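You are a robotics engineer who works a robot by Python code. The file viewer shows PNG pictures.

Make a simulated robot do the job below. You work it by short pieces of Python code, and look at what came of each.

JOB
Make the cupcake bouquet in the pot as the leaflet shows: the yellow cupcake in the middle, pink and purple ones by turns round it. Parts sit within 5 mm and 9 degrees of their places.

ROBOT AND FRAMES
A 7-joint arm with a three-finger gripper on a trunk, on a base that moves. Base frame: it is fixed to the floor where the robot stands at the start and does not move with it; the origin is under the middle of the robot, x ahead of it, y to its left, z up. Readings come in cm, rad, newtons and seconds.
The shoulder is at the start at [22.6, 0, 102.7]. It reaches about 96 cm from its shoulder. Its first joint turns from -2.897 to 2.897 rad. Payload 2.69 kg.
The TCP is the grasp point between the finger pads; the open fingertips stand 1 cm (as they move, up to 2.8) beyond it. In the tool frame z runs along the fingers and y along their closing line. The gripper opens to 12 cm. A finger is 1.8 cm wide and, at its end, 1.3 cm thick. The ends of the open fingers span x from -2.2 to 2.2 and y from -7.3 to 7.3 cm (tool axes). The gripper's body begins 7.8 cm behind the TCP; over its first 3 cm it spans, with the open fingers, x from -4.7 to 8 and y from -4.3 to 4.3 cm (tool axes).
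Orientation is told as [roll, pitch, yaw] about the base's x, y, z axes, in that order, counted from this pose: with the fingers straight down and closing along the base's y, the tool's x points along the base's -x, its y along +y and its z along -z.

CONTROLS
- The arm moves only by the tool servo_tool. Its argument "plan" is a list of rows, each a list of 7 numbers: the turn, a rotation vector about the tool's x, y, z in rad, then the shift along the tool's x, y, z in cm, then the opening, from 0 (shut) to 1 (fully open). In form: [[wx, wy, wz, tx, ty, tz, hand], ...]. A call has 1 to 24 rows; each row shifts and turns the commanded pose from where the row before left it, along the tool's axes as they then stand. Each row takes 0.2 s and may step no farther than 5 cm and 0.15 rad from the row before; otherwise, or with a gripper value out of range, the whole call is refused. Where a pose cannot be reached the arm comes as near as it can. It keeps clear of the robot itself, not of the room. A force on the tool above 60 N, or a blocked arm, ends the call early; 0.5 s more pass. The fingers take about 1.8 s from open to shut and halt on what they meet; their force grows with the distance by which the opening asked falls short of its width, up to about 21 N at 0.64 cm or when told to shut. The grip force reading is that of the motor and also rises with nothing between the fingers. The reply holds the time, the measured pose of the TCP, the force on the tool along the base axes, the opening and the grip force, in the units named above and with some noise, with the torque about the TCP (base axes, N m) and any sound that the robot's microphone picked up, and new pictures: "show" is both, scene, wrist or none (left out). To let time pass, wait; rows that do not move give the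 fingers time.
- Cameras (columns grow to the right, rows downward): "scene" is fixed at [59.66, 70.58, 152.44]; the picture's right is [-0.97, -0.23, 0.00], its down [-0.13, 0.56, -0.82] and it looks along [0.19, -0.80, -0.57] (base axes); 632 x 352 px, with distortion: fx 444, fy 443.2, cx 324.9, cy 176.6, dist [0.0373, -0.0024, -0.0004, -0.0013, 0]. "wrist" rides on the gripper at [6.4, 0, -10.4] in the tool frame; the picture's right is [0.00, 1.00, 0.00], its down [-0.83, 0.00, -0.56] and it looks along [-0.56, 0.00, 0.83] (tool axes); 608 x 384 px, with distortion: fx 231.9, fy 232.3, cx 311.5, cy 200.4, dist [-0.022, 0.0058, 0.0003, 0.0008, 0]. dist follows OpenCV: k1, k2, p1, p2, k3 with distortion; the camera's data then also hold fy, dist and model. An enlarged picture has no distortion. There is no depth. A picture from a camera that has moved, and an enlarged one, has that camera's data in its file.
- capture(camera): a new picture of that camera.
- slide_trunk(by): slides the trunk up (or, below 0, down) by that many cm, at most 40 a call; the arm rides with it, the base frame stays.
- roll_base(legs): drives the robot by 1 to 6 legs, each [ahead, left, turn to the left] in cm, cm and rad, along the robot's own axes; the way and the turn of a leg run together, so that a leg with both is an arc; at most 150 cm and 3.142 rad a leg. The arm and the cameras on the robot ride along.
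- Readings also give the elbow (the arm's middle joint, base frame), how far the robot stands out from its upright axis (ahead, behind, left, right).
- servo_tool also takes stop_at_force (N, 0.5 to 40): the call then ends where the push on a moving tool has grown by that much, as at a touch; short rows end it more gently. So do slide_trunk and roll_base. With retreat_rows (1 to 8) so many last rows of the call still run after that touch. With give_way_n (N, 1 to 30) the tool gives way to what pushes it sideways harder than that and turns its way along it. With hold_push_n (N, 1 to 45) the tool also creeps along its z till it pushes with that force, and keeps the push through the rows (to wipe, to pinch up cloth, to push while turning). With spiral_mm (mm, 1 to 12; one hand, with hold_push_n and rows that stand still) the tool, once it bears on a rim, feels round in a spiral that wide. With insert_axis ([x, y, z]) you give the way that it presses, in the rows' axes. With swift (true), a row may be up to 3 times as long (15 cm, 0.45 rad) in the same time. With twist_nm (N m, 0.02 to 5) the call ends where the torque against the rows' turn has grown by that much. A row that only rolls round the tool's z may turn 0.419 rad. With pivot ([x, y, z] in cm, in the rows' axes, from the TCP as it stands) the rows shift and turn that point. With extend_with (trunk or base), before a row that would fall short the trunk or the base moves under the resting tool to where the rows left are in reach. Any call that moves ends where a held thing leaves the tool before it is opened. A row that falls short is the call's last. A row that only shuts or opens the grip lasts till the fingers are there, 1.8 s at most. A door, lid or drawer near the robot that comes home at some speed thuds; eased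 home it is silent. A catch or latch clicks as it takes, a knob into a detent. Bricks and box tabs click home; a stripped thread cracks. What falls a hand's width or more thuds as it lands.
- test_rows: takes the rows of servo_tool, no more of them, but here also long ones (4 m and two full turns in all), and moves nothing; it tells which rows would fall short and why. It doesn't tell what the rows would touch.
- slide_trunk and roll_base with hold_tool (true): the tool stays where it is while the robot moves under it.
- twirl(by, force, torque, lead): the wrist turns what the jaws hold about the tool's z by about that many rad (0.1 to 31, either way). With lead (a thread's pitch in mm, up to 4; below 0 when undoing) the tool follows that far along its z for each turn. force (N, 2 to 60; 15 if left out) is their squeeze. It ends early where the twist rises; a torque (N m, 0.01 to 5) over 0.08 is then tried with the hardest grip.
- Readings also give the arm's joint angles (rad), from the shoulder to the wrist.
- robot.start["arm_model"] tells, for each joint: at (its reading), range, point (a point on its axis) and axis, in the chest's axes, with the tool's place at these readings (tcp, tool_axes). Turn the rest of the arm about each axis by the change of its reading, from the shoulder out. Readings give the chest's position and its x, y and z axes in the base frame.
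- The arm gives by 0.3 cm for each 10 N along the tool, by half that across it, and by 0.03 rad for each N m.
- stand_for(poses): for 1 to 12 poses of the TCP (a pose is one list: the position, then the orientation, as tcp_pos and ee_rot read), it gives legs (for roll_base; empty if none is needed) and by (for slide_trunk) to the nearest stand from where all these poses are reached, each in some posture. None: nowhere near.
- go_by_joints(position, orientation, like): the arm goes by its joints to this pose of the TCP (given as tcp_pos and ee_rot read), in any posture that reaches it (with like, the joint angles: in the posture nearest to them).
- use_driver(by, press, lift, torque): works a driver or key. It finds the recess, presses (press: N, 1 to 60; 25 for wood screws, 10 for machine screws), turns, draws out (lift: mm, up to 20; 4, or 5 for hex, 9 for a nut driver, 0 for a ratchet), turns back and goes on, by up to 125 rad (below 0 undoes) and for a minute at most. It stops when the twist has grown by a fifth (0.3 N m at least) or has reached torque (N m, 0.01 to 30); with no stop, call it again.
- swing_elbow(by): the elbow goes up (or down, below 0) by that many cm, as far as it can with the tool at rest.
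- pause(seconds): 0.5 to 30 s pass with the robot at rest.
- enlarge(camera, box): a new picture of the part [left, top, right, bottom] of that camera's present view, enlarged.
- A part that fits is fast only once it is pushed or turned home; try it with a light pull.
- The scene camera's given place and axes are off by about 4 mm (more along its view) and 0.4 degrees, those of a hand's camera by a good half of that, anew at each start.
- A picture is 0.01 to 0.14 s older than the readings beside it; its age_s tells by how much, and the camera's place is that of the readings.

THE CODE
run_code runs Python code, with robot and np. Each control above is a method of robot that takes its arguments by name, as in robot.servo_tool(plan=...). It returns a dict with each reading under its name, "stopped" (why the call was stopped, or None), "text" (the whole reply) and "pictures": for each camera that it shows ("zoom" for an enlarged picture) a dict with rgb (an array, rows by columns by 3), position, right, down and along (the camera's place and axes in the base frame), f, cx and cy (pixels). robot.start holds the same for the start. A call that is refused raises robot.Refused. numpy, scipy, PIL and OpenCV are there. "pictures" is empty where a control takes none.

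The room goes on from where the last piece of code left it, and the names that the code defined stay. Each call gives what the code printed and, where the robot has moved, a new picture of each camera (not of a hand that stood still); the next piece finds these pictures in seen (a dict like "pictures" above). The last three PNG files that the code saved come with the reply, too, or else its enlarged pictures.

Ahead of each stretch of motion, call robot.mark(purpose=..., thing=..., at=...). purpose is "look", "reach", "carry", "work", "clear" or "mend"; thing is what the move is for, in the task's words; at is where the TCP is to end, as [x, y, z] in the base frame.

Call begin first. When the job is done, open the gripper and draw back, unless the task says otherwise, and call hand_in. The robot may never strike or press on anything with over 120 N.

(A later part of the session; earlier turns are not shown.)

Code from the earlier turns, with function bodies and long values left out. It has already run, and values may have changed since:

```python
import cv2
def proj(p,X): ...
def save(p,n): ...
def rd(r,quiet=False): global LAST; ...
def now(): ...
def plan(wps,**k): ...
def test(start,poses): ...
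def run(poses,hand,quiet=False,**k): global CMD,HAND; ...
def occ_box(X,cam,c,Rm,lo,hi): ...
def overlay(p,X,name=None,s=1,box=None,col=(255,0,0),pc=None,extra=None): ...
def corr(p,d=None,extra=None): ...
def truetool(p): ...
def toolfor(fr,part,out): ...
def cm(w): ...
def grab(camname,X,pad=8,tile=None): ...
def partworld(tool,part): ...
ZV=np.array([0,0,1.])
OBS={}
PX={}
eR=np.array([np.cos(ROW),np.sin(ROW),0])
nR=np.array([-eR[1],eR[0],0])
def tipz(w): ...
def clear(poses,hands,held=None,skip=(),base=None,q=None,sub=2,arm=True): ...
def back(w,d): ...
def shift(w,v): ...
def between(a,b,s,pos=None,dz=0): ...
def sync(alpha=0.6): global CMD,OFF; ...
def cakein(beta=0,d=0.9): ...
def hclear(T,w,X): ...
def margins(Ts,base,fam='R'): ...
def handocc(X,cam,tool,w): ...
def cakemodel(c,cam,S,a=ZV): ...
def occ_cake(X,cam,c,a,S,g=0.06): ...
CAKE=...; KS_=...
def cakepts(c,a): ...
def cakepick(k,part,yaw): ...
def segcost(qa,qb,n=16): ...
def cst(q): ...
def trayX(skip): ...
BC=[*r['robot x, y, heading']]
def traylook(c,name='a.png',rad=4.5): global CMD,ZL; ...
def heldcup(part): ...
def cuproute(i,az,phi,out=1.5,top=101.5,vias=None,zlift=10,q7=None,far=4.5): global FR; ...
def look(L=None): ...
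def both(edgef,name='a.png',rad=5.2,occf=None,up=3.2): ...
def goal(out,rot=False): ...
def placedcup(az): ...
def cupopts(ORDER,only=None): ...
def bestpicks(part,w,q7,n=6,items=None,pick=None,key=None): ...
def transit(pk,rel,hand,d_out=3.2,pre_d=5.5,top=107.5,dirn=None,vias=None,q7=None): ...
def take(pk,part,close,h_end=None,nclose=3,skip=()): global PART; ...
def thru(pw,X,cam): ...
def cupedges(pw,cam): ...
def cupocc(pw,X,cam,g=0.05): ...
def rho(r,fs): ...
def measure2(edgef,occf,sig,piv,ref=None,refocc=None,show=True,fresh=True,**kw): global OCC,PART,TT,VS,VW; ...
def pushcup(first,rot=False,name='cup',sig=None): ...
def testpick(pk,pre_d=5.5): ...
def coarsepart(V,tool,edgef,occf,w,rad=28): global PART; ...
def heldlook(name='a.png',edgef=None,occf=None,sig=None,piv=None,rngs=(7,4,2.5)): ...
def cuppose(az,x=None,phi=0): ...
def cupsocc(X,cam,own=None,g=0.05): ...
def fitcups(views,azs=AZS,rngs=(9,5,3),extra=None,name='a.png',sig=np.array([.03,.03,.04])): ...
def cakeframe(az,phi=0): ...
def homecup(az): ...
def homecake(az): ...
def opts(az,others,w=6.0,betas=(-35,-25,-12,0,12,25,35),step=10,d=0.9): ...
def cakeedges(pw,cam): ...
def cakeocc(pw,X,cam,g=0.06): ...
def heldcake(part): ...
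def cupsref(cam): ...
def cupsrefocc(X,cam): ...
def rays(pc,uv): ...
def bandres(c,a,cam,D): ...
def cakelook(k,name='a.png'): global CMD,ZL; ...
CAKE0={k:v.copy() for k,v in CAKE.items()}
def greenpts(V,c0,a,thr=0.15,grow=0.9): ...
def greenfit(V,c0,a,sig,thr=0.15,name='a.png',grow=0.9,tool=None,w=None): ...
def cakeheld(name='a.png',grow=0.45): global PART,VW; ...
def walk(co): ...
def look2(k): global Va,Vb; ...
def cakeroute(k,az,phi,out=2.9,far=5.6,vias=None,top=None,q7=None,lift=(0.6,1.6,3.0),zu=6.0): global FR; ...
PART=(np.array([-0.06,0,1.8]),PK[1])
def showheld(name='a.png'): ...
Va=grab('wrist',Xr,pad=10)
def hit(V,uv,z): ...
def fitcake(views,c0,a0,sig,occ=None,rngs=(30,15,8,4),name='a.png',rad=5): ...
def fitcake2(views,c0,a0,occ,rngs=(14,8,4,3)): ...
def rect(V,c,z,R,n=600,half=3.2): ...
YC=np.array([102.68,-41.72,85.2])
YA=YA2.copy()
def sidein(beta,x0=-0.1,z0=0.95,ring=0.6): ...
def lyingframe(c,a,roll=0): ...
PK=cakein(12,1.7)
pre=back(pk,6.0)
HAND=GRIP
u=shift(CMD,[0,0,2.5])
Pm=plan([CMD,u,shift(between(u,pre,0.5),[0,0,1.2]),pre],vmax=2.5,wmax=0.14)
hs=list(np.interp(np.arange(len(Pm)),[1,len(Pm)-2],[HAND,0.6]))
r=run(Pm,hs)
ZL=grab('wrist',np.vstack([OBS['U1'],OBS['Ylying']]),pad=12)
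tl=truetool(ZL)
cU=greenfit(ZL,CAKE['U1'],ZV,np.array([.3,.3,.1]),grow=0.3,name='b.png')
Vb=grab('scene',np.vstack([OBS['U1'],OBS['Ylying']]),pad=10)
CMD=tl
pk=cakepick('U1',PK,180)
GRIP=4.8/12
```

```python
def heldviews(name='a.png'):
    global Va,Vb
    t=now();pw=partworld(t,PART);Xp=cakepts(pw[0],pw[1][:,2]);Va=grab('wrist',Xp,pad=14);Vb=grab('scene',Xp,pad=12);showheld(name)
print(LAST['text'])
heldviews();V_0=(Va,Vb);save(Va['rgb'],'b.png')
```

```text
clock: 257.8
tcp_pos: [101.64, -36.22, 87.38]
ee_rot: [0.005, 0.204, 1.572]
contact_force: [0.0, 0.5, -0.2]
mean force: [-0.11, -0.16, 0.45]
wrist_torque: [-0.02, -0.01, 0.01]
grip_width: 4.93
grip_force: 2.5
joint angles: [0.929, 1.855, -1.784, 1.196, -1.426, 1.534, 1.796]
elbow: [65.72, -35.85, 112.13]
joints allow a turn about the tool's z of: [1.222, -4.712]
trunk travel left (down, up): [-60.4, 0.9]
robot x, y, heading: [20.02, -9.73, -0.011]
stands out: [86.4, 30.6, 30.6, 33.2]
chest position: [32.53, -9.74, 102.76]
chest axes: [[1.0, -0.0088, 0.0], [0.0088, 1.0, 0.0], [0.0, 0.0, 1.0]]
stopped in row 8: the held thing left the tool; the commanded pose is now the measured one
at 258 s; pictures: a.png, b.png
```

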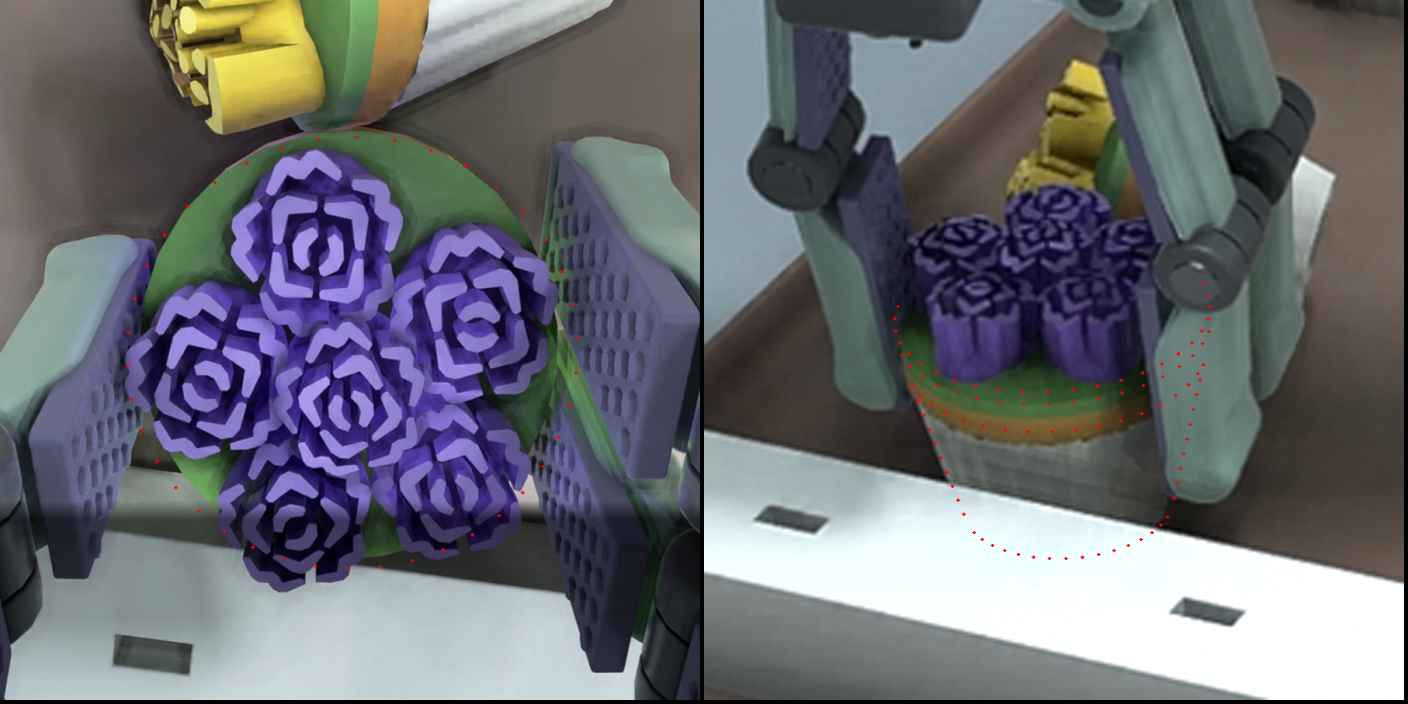

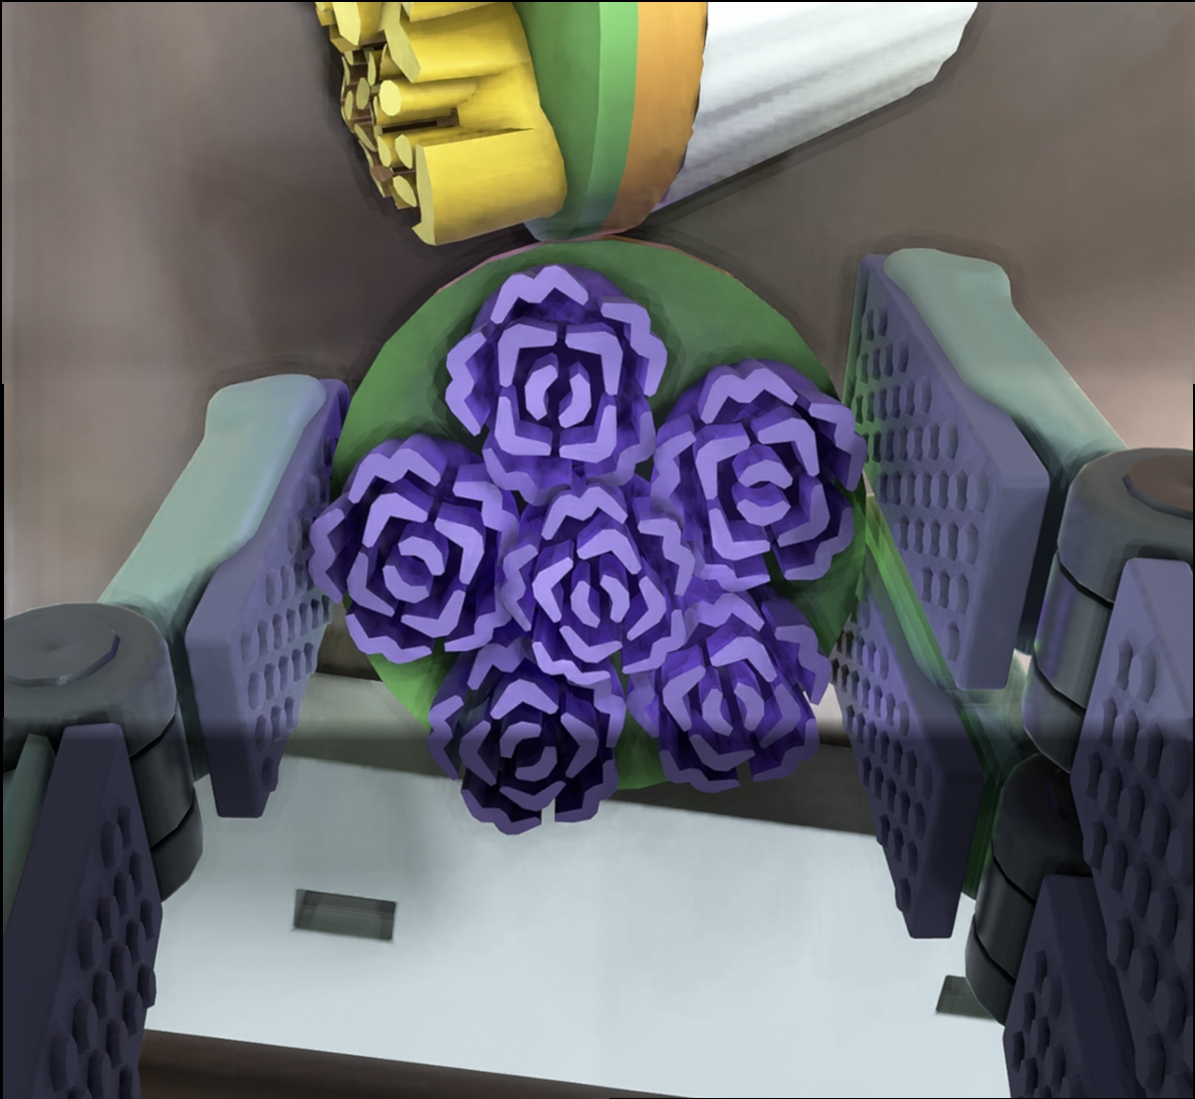

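```python
def tipedges(t,w):
    tz=tipz(w);h=w/2;L=[]
    for x0,x1,y in((-.9,.9,-h),(.4,2.2,h),(-2.2,-.4,h)):
        L+=[[x,y,tz] for x in np.linspace(x0,x1,7)]+[[x,y,z] for x in(x0,x1) for z in np.arange(tz-3.6,tz,0.3)]
    return t[0]+np.array(L)@t[1].T
t=truetool(Va);print(t[0],LAST['tcp_pos'])
cS,aS=fitcake([Vb],CAKE['U1'],ZV,np.array([.3,.05,.3,.002,.002]),occ=lambda X,cam:handocc(X,cam,t,4.9)|occ_box(X,cam,PX['At'],np.stack([eR,nR,ZV],1),[0,-4,-2.5],[45,0,-.03]),rngs=(12,6,4),name=None)
ims=[]
for V,rad in((Vb,5),(Va,4.6)):
    pc=corr(V);cc=proj(pc,cS)[0];rp=rad*pc['f']/((cS-pc['position'])@pc['along']);h_,w_=V['rgb'].shape[:2]
    Xc,_,v_=cakemodel(cS,pc['position'],KS_)
    im=overlay(V,tipedges(t,4.93),None,800/(2*rp),[max(0,cc[0]-rp),max(0,cc[1]-rp),min(w_,cc[0]+rp),min(h_,cc[1]+rp)],extra=Xc[v_]);o=np.zeros((804,804,3),np.uint8);o[:im.shape[0],:im.shape[1]]=im[:804,:804];ims.append(o)
save(np.hstack(ims),'a.png');print('cake in tool',t[1].T@(cS-t[0]),PART[0])
```

```text
[101.601 -36.169  87.181] [101.64, -36.22, 87.38]
cake [101.72 -36.52  86.25] axis [-0. -0.  1.] elev 90.0 az -115.1 n [46] med 0.32
cake in tool [ 0.156 -0.128  0.982] [0.    0.    0.882]
at 258 s; pictures: a.png
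```

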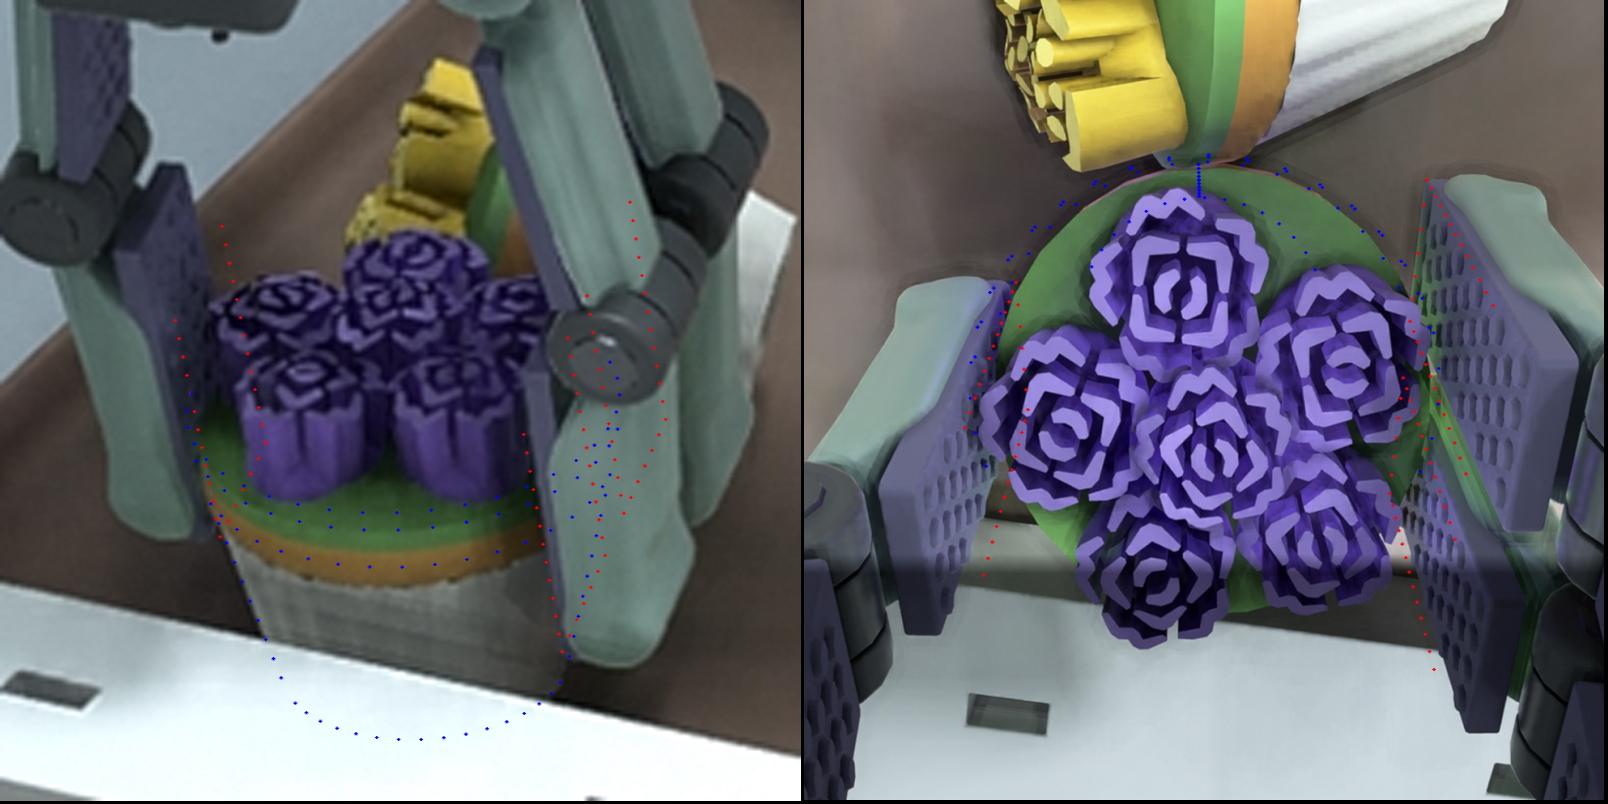

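```python
for k in CAKE: CAKE[k][2]=86.07;CAKE0[k][2]=86.07
CAKE0['Y'][2]=86.07
Tg=CMD;tg=shift(CMD,[0,0,0.55])
robot.mark(purpose='mend',thing='shift the purple cupcake aside',at=list(map(float,CMD[0]-eR*5)))
r=run([shift(CMD,[0,0,0.25]),tg],GRIP)
BOXW=[262,120,368,235]
def wz(): return robot.enlarge(camera='wrist',box=BOXW)['pictures']['zoom']['rgb']
Z1=wz();r2=robot.pause(seconds=2.5);print(r2['grip_width'],r2['grip_force'],r2['mean force'] if 'mean force' in r2 else r2['contact_force']);Z2=wz()
save(np.hstack([Z1,Z2,np.dstack([Z1[...,2],Z2[...,2],Z2[...,2]])]),'b.png');heldviews()
```

```text
stop: stopped in row 2: the held thing left the tool; the commanded pose is now the measured one | t 259.3 tcp [101.79, -36.42, 87.7] rot [0.005, 0.204, 1.572] F [0.0, 0.0, 1.0] M [0.01, 0.04, -0.01] w 4.93 gf 3.4
   q [0.925, 1.862, -1.78, 1.185, -1.421, 1.543, 1.785] elbow [65.69, -35.58, 112.04] base [20.02, -9.73, -0.011] chest [32.53, -9.74, 102.76]
    ["joints allow a turn about the tool's z of: [1.222, -4.712]", 'stopped in row 2: the held thing left the tool; the commanded pose is now the measured one']
   at [101.886 -36.354  87.793] miss [ 0.285 -0.185  0.062] rot miss mrad [0. 0. 0.] STOPPED stopped in row 2: the held thing left the tool; the commanded pose is now the measured one
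4.89 1.9 [0.01, -0.28, 1.2]
at 262 s; pictures: scene, wrist, b.png, a.png
```

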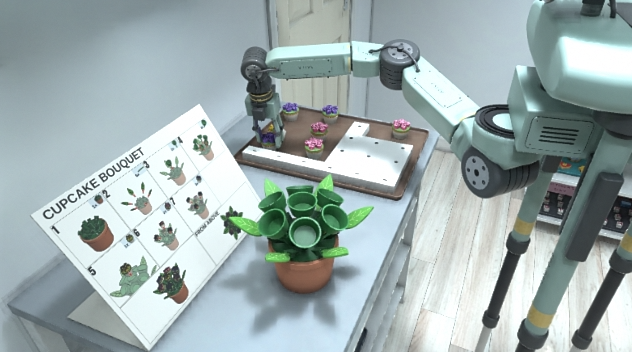

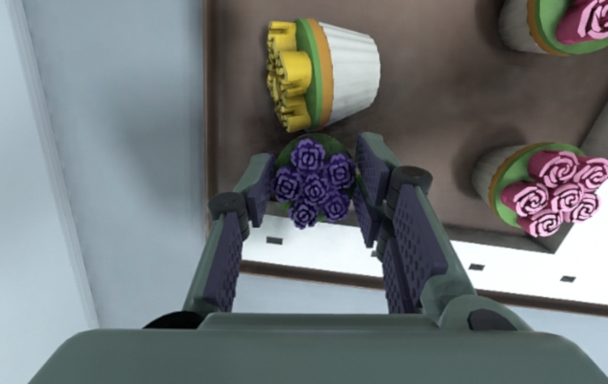

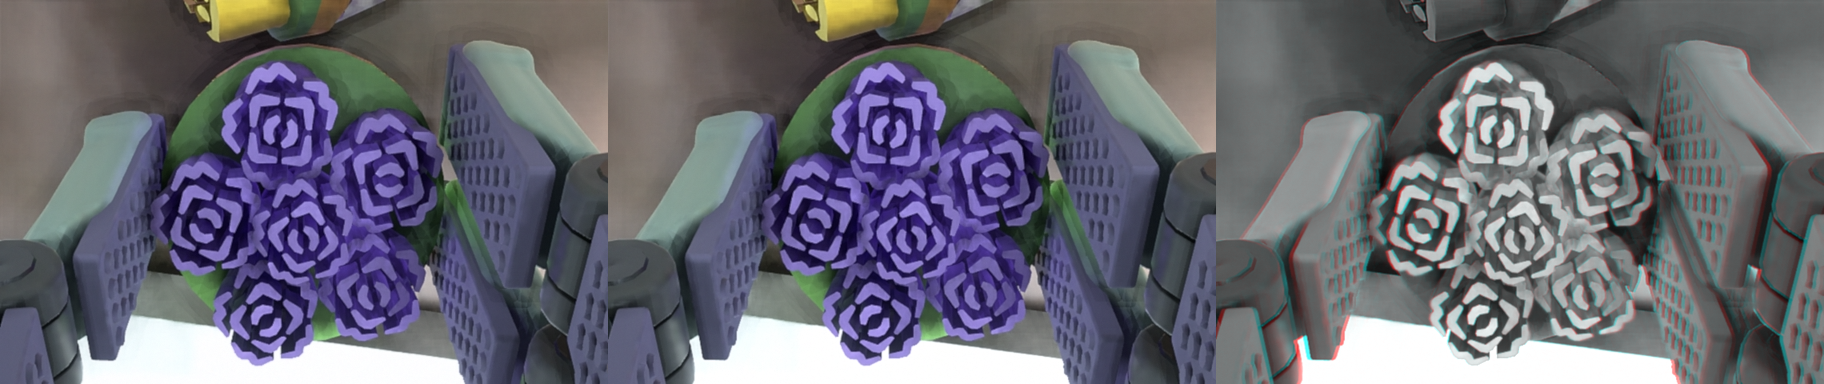

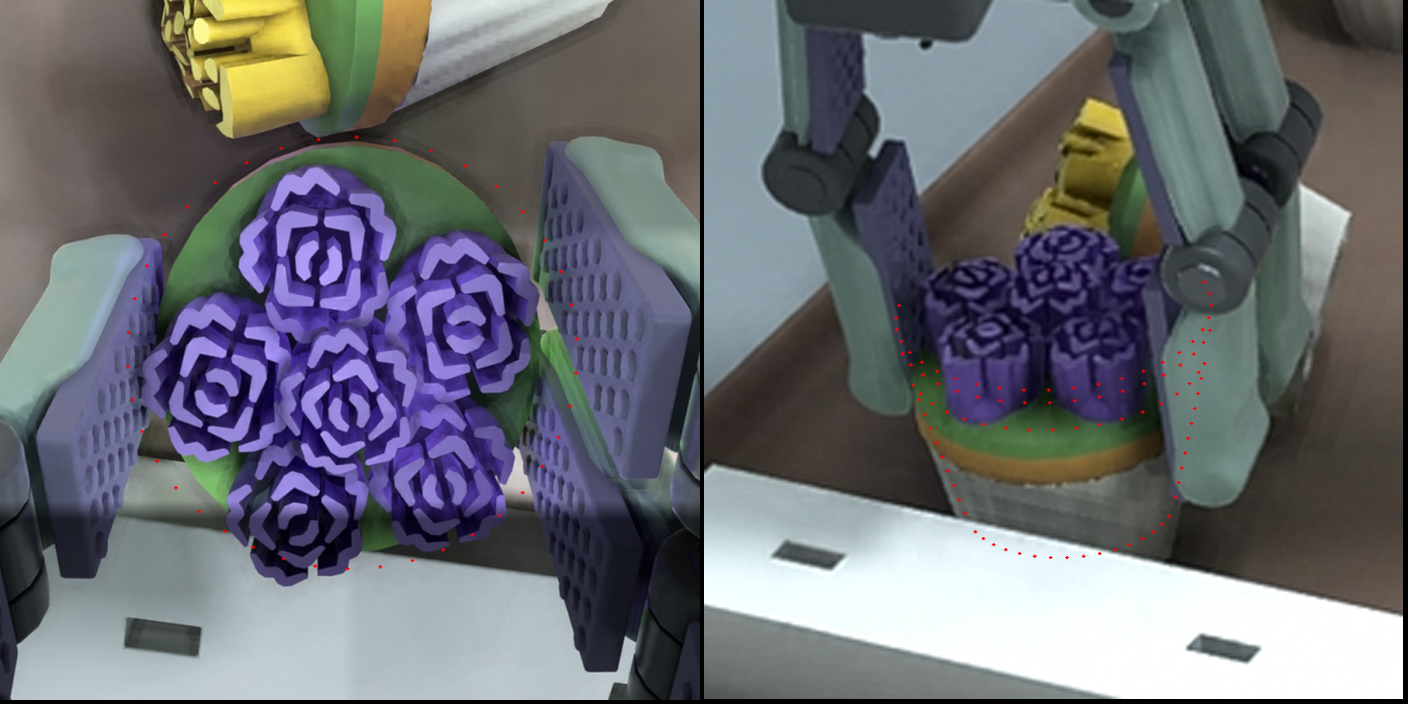

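```python
sync();PK=cakein(12,2.0);CAKE['U1']=np.array([101.75,-36.48,86.0]);pk=cakepick('U1',PK,180);print(pk[0]-CMD[0])
robot.mark(purpose='mend',thing='grip the purple cupcake deeper',at=list(map(float,pk[0])))
clear([CMD,pk],0.5,skip=['U1'],arm=False)
GRIP=4.35/12
r=run([CMD,between(CMD,pk,0.5),pk,pk,pk,pk],[0.49,0.49,0.49,GRIP,GRIP,GRIP]);PART=PK
heldviews()
```

```text
[-0.108  0.01  -1.202]
  clear {'hand': {('Ylying'): (1.37, 1), ('table'): (1.72, 1), ('foam'): (1.87, 1)}, 'part': {}, 'arm': {}}
stop: None | t 264.2 tcp [101.57, -36.37, 86.65] rot [0.003, 0.212, 1.571] F [0.5, 0.2, 2.4] M [-0.02, 0.02, 0.03] w 4.52 gf 5.8
   q [0.93, 1.852, -1.791, 1.206, -1.436, 1.524, 1.803] elbow [65.96, -36.03, 112.12] base [20.03, -9.73, -0.011] chest [32.52, -9.74, 102.77]
    ['mean force: [-0.05, -0.44, 1.26]', "joints allow a turn about the tool's z of: [1.222, -4.712]"]
   at [101.577 -36.289  86.649] miss [-0.173  0.071  0.086] rot miss mrad [-3.  2.  2.]
at 264 s; pictures: scene, wrist, a.png
```

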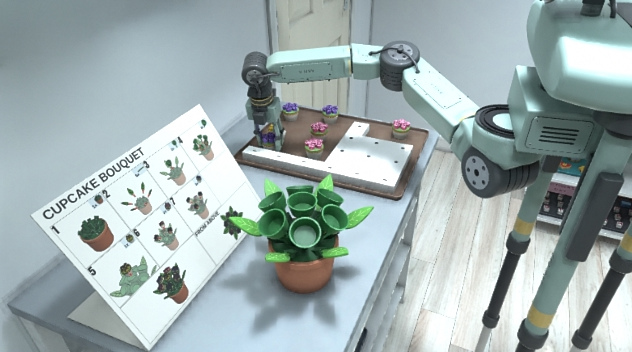

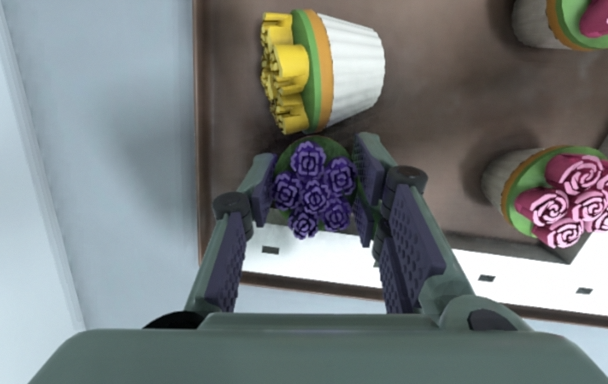

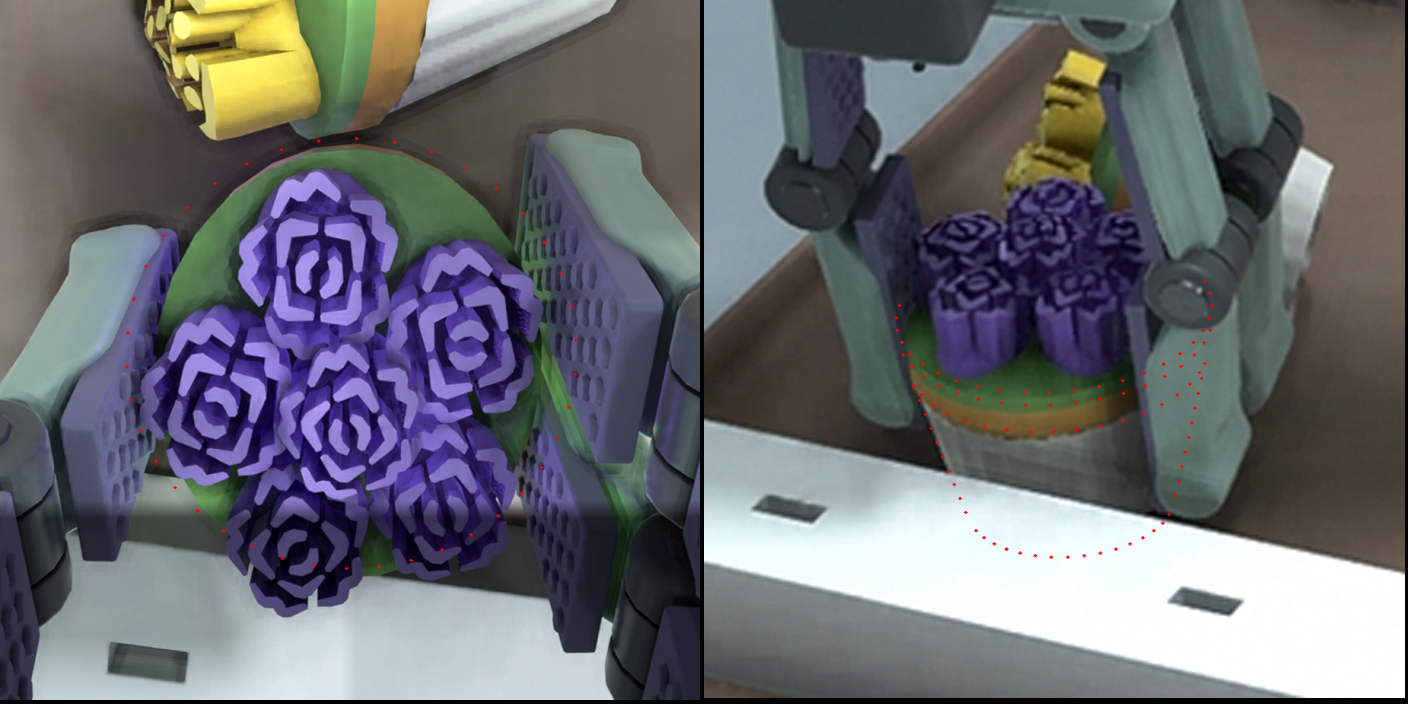

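```python
def sz(c=None):
    c=CAKE['U1'] if c is None else c;u=proj(seen['scene'],c)[0];x0=int(u[0]-26);y0=int(u[1]-18)
    return robot.enlarge(camera='scene',box=[x0,y0,x0+52,y0+36])['pictures']['zoom']['rgb']
BOXW=[258,120,372,245]
Z0=wz();S0=sz()
robot.mark(purpose='mend',thing='shift the purple cupcake aside',at=list(map(float,CMD[0]-eR*5)))
r=run([shift(CMD,[0,0,0.3]),shift(CMD,[0,0,0.65])],GRIP)
Z1=wz();S1=sz();r2=robot.pause(seconds=2.5);print(r2['grip_width'],r2['grip_force'],r2['text'].split('\n')[3:6]);Z2=wz();S2=sz()
save(np.hstack([Z0,Z1,Z2]),'b.png');save(np.hstack([S0,S1,S2]),'a.png')
```

```text
stop: None | t 265.0 tcp [101.68, -36.45, 87.16] rot [0.003, 0.21, 1.571] F [0.2, 0.3, -0.1] M [-0.01, -0.03, -0.01] w 4.48 gf 4.2
   q [0.93, 1.857, -1.787, 1.201, -1.431, 1.531, 1.798] elbow [65.79, -35.92, 112.16] base [20.02, -9.73, -0.011] chest [32.54, -9.74, 102.76]
    ["joints allow a turn about the tool's z of: [1.222, -4.712]"]
   at [101.619 -36.246  87.148] miss [-0.131  0.115 -0.065] rot miss mrad [-1.  4. -0.] 
4.48 3.5 ['contact_force: [0.5, 0.3, 0.1]', 'mean force: [-0.04, 0.03, -0.51]', 'wrist_torque: [-0.01, 0.0, 0.0]']
at 268 s; pictures: scene, wrist, b.png, a.png
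```

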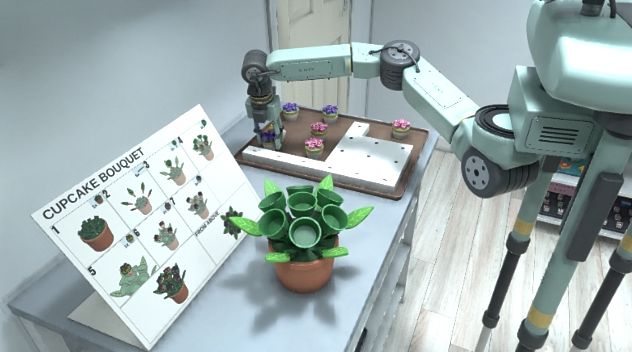

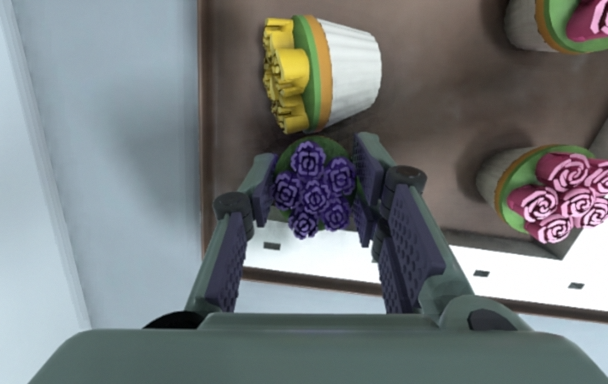

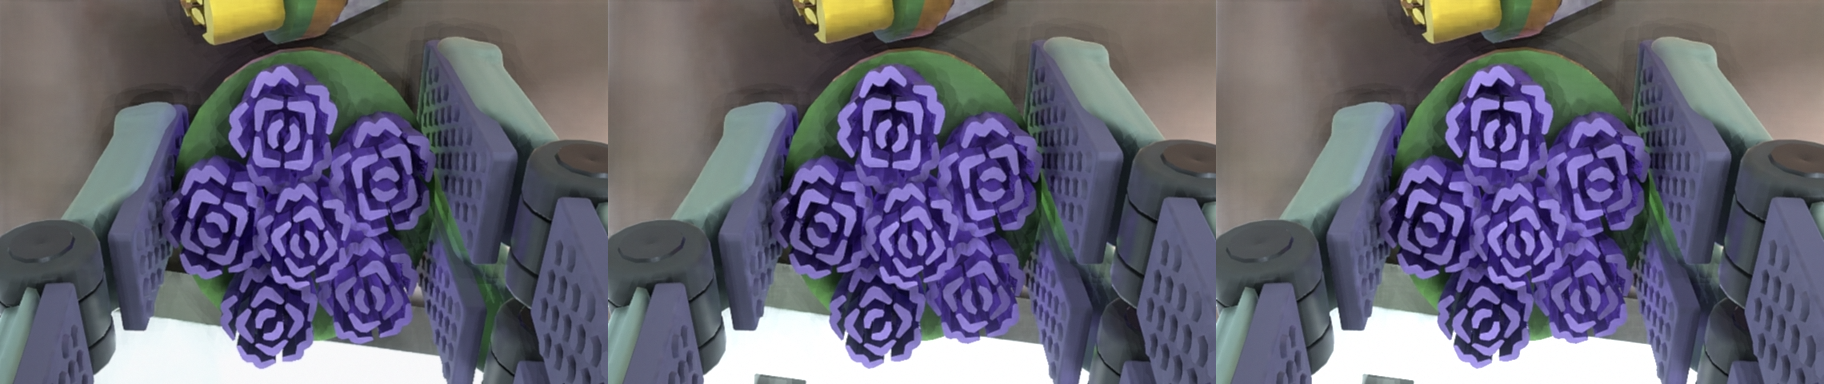

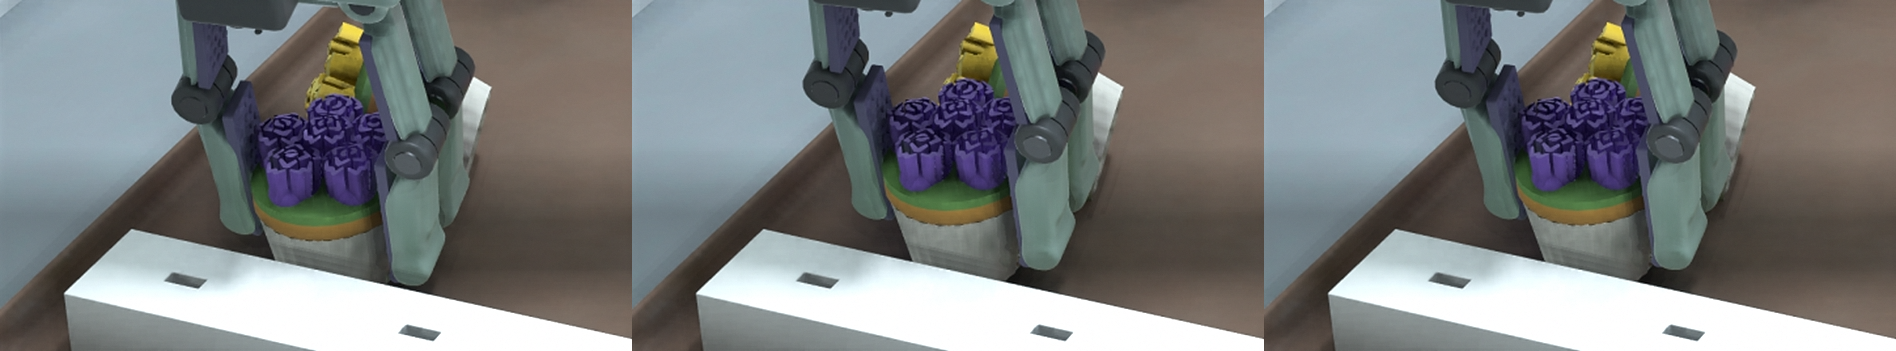

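```python
A0=CMD;A1=shift(A0,-eR*5.2+[0,0.1,0])
Pm=[between(A0,A1,s) for s in(0.12,0.36,0.66,0.9)]+[shift(A1,[0,0,z]) for z in(-0.12,-0.3,-0.45,-0.57)]
OBS.pop('U1');print(test(CMD,Pm));clear(Pm,0.4,held=heldcake(PART),arm=False)
r=run(Pm,GRIP);print(r['contact_force'])
heldviews()
```

```text
every row is in reach
  clear {'hand': {('Ylying'): (1.35, 0), ('foam'): (1.66, 7), ('table'): (1.66, 7), ('K1'): (1.92, 7)}, 'part': {('table'): (0.34, 7), ('Ylying'): (0.42, 0), ('foam'): (0.94, 6), ('K1'): (3.37, 6)}, 'arm': {}}
stop: None | t 269.7 tcp [96.43, -35.35, 86.92] rot [0.003, 0.213, 1.573] F [0.0, -0.5, 5.1] M [-0.02, 0.03, -0.04] w 4.45 gf 4.2
   q [1.079, 1.901, -1.761, 1.468, -1.422, 1.497, 1.911] elbow [61.81, -38.72, 114.05] base [20.03, -9.73, -0.011] chest [32.51, -9.73, 102.76]
    ["joints allow a turn about the tool's z of: [1.047, -4.887]"]
   at [ 96.612 -35.329  86.847] miss [0.004 0.158 0.205] rot miss mrad [-4.  1.  3.] 
[0.0, -0.5, 5.1]
at 270 s; pictures: scene, wrist, a.png
```

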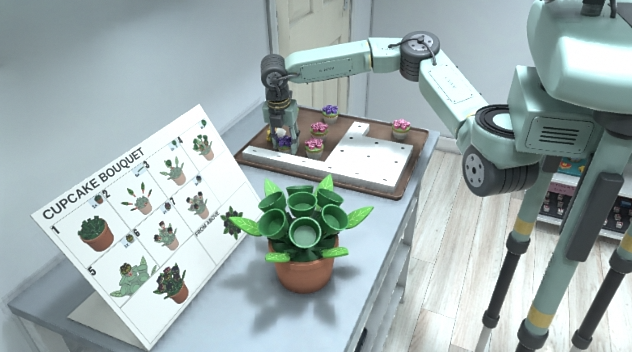

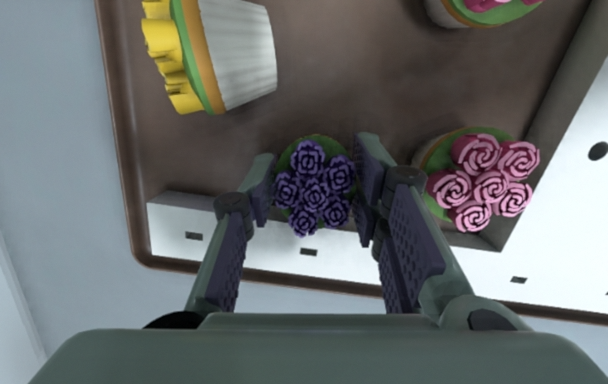

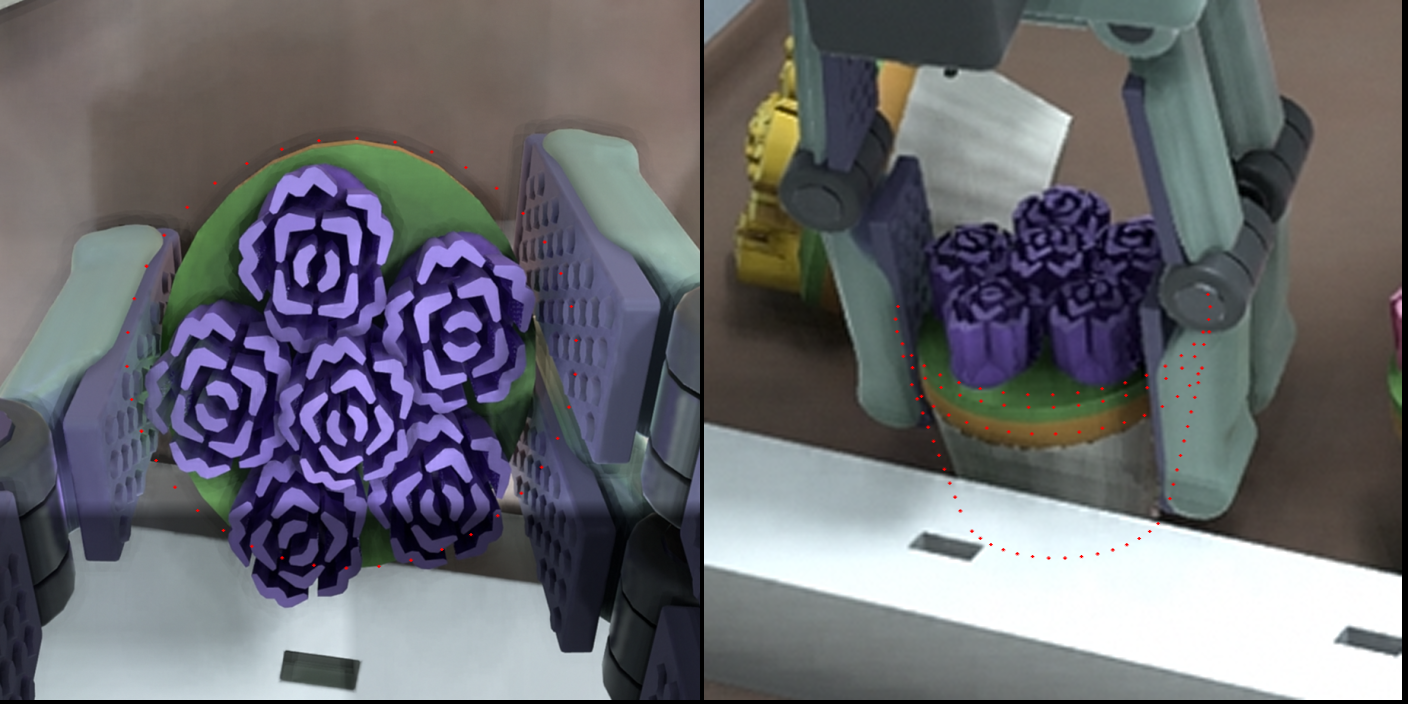

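```python
Z3=wz()
def affine(A,B,cx=300,cy=215,rx=115,ry=135):
    a=cv2.GaussianBlur(A[...,2].astype(np.float32),(0,0),1.2);b=cv2.GaussianBlur(B[...,2].astype(np.float32),(0,0),1.2)
    a=a-cv2.GaussianBlur(a,(0,0),8);b=b-cv2.GaussianBlur(b,(0,0),8)
    m=np.zeros(a.shape,np.uint8);cv2.ellipse(m,(cx,cy),(rx,ry),0,0,360,1,-1);W=np.eye(2,3,dtype=np.float32)
    cc,W=cv2.findTransformECC(a,b,W,cv2.MOTION_AFFINE,(3,200,1e-6),m,3);c=W@[cx,cy,1]-[cx,cy];return round(cc,3),W[:,:2].round(4).tolist(),c.round(2)
for n_,(A_,B_) in dict(lift=(Z0,Z1),pause=(Z1,Z2),move=(Z2,Z3)).items(): print(n_,affine(A_,B_))
print(Z0.shape)
save(np.hstack([Z2,Z3,np.dstack([Z2[...,2],Z3[...,2],Z3[...,2]])]),'b.png')
```

```text
lift (0.985, [[0.9911999702453613, 0.0007999999797903001], [0.002300000051036477, 0.9990000128746033]], array([-0.02,  0.02]))
pause (1.0, [[0.9991999864578247, -0.0], [9.999999747378752e-05, 1.0]], array([ 0.06, -0.03]))
move (0.956, [[0.9821000099182129, 0.005900000222027302], [-0.016100000590085983, 0.988099992275238]], array([-1.49, -5.3 ]))
(384, 608, 3)
at 270 s; pictures: b.png
```

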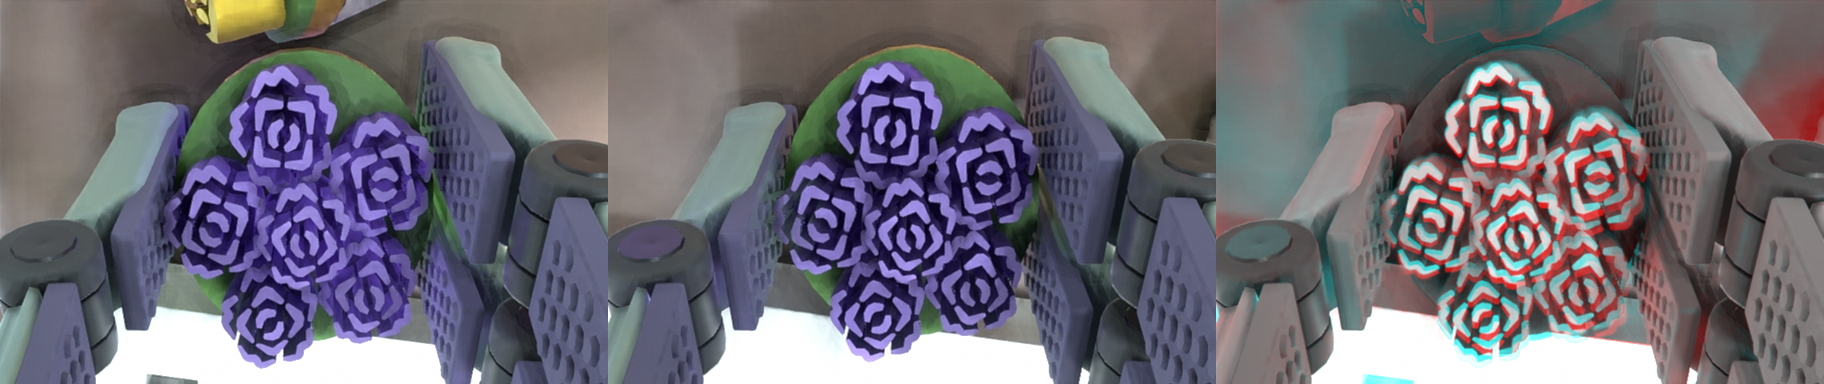

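```python
t=now();U1n=np.array([96.55,-35.68,86.03])
ZK=grab('wrist',OBS['K1'],pad=10);cK=greenfit(ZK,CAKE['K1'],ZV,np.array([.4,.4,.03]),grow=0.5,name='b.png');print(cK)
CAKE['K1']=np.r_[cK[:2],86.03];OBS['K1']=cakepts(CAKE['K1'],ZV)
CAKE['U1']=U1n;OBS['U1']=cakepts(U1n,ZV)
def pickopts(k,b,d,skip=(),w=6.6):
    X=np.vstack([OBS[j] for j in list(CAKE)+['foam'] if j!=k and j not in skip]);ys=list(range(-180,180,10));pt=cakein(b,d);Ts=[cakepick(k,pt,y) for y in ys]
    m,Q=margins(Ts+[shift(T,[0,0,7]) for T in Ts],BC);m=m.reshape(2,-1).min(0)
    o=[(y,round(min(hclear(T,w,X),hclear(back(T,2),w,X)),1),round(float(mm),2),round(float(q[6]),1)) for y,T,mm,q in zip(ys,Ts,m,Q)]
    return [x for x in o if x[1]>0.55 and x[2]>0.12 and abs(x[3])<2.75]
for b in(-12,0,12,25): print('K1',b,pickopts('K1',b,2.1))
for b in(0,12,25): print('U1',b,pickopts('U1',b,2.1,skip=['K1','K2']))
```

```text
green fit n 420 inliers 381 sectors of 12: 7 dx [ 0.242 -0.016  0.087]
[ 88.119 -35.872  86.157]
K1 -12 [(-140, 0.6, 0.27, 1.1), (-70, 0.6, 0.22, -0.0), (-60, 0.8, 0.23, -0.2), (-50, 1.1, 0.24, -0.3), (-40, 0.8, 0.25, -0.5), (-10, 0.7, 0.28, -1.0), (0, 0.7, 0.3, -1.1), (10, 0.7, 0.31, -1.3), (170, 0.7, 0.37, 2.0)]
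K1 0 [(-140, 0.6, 0.33, 1.2), (-60, 0.6, 0.33, -0.2), (-50, 1.1, 0.33, -0.4), (-40, 0.9, 0.33, -0.5), (-10, 0.7, 0.33, -1.1), (0, 0.7, 0.33, -1.2), (10, 0.7, 0.33, -1.4), (170, 0.7, 0.33, 2.1)]
K1 12 [(-140, 0.7, 0.36, 1.3), (-60, 0.6, 0.44, -0.2), (-50, 0.9, 0.44, -0.4), (-40, 0.9, 0.42, -0.6), (-10, 0.7, 0.37, -1.2), (0, 0.6, 0.35, -1.4), (170, 0.6, 0.28, 2.2)]
K1 25 [(-140, 0.7, 0.38, 1.5), (-130, 0.7, 0.41, 1.3), (-40, 0.7, 0.53, -0.7), (-10, 0.6, 0.39, -1.3)]
U1 0 [(-180, 1.7, 0.32, 1.8), (-170, 1.1, 0.32, 1.6), (-30, 0.9, 0.32, -0.8), (-20, 1.6, 0.32, -1.0), (-10, 1.2, 0.32, -1.2), (170, 1.0, 0.32, 2.0)]
U1 12 [(-180, 1.9, 0.3, 1.9), (-170, 1.3, 0.32, 1.8), (-160, 0.7, 0.33, 1.6), (-30, 0.6, 0.4, -0.9), (-20, 1.2, 0.38, -1.1), (-10, 0.9, 0.36, -1.3), (160, 0.6, 0.27, 2.2), (170, 1.2, 0.28, 2.1)]
U1 25 [(-180, 1.9, 0.27, 2.0), (-170, 1.3, 0.3, 1.9), (-160, 0.8, 0.33, 1.8), (-20, 0.8, 0.42, -1.2), (-10, 0.7, 0.36, -1.4), (160, 0.6, 0.22, 2.3), (170, 1.3, 0.24, 2.2)]
at 270 s; pictures: b.png
```

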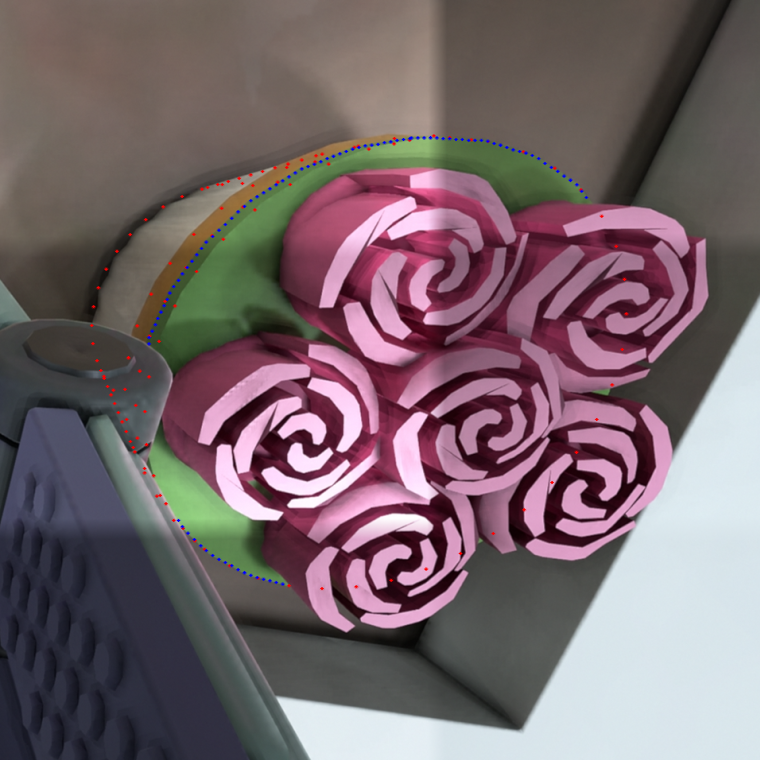

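```python
YC=np.array([102.68,-41.74,85.08]);YA=np.array([np.cos(.288)*np.cos(.125),np.cos(.288)*np.sin(.125),np.sin(.288)]);OBS['Ylying']=cakepts(YC,YA)
PSD=sidein(71,x0=0,z0=1.1,ring=0.85);pk=toolfor(lyingframe(YC,YA),PSD,0);print(pk[0],pk[1].round(2))
sync();o1=back(CMD,4.2);pre=back(pk,6.8)
P0=plan([CMD,o1],vmax=1.7)
Pm=plan([o1,shift(between(o1,pre,0.3),[0,0,1.5]),shift(between(o1,pre,0.7),[0,0,1.2]),pre],wmax=0.148);hs=list(np.interp(np.arange(len(Pm)),[1,len(Pm)-3],[0.53,0.62]))
print(len(Pm),test(CMD,P0+Pm+[pk]));clear(P0+Pm,[0.53]*len(P0)+hs);clear([pre,pk],0.58,arm=False)
```

```text
[101.919 -41.836  85.938] [[ 0.99  0.12 -0.04]
 [ 0.12 -0.99 -0.01]
 [-0.04  0.   -1.  ]]
14 every row is in reach
  ik err 0.0 margin 0.24 q end [ 0.84  1.78 -1.58  0.73 -1.43  1.76 -0.24] elbow zmin 110.0
  clear {'hand': {('U1'): (0.48, 1), ('K1'): (0.96, 0), ('foam'): (1.74, 0), ('Ylying'): (2.65, 0)}, 'part': {}, 'arm': {}}
  clear {'hand': {('Ylying'): (0.78, 1), ('U1'): (1.35, 1), ('table'): (1.52, 1), ('foam'): (3.54, 1)}, 'part': {}, 'arm': {}}
at 270 s; pictures: scene, wrist
```

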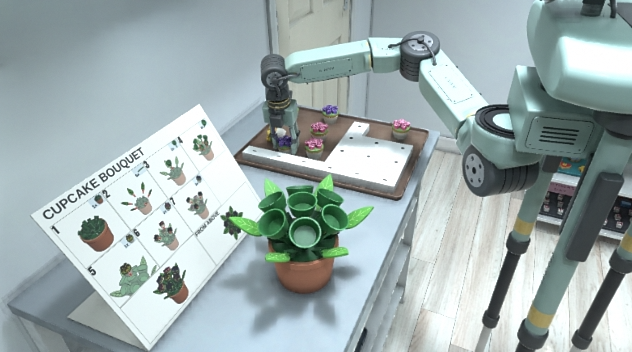

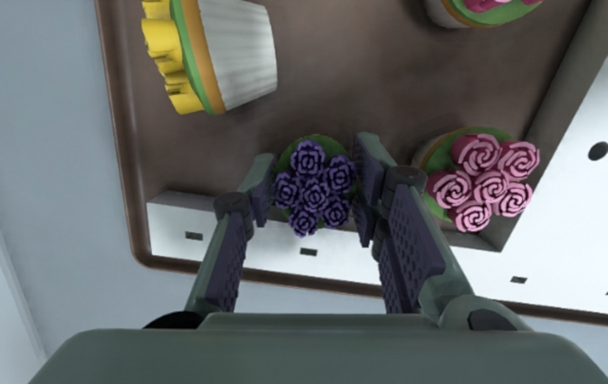

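```python
robot.mark(purpose='clear',thing='purple cupcake',at=list(map(float,o1[0])))
r=run([CMD]+P0,0.53)
ZL=grab('wrist',OBS['U1'],pad=12);cU=greenfit(ZL,CAKE['U1'],ZV,np.array([.4,.4,.15]),grow=0.6,name='a.png');print(cU)
```

```text
stop: None | t 272.0 tcp [96.58, -34.65, 90.71] rot [0.003, 0.213, 1.573] F [-0.5, 0.1, 0.2] M [-0.01, 0.0, -0.01] w 6.31 gf 0.0
   q [1.073, 1.951, -1.719, 1.452, -1.374, 1.55, 1.901] elbow [61.45, -37.91, 115.59] base [20.02, -9.73, -0.011] chest [32.54, -9.74, 102.76]
    ["joints allow a turn about the tool's z of: [1.047, -4.887]"]
   at [ 96.643 -34.672  90.634] miss [ 0.083 -0.157 -0.259] rot miss mrad [-0.  2.  3.] 
green fit n 449 inliers 447 sectors of 12: 10 dx [0.068 0.129 0.106]
[ 96.618 -35.551  86.136]
at 272 s; pictures: scene, wrist, a.png
```

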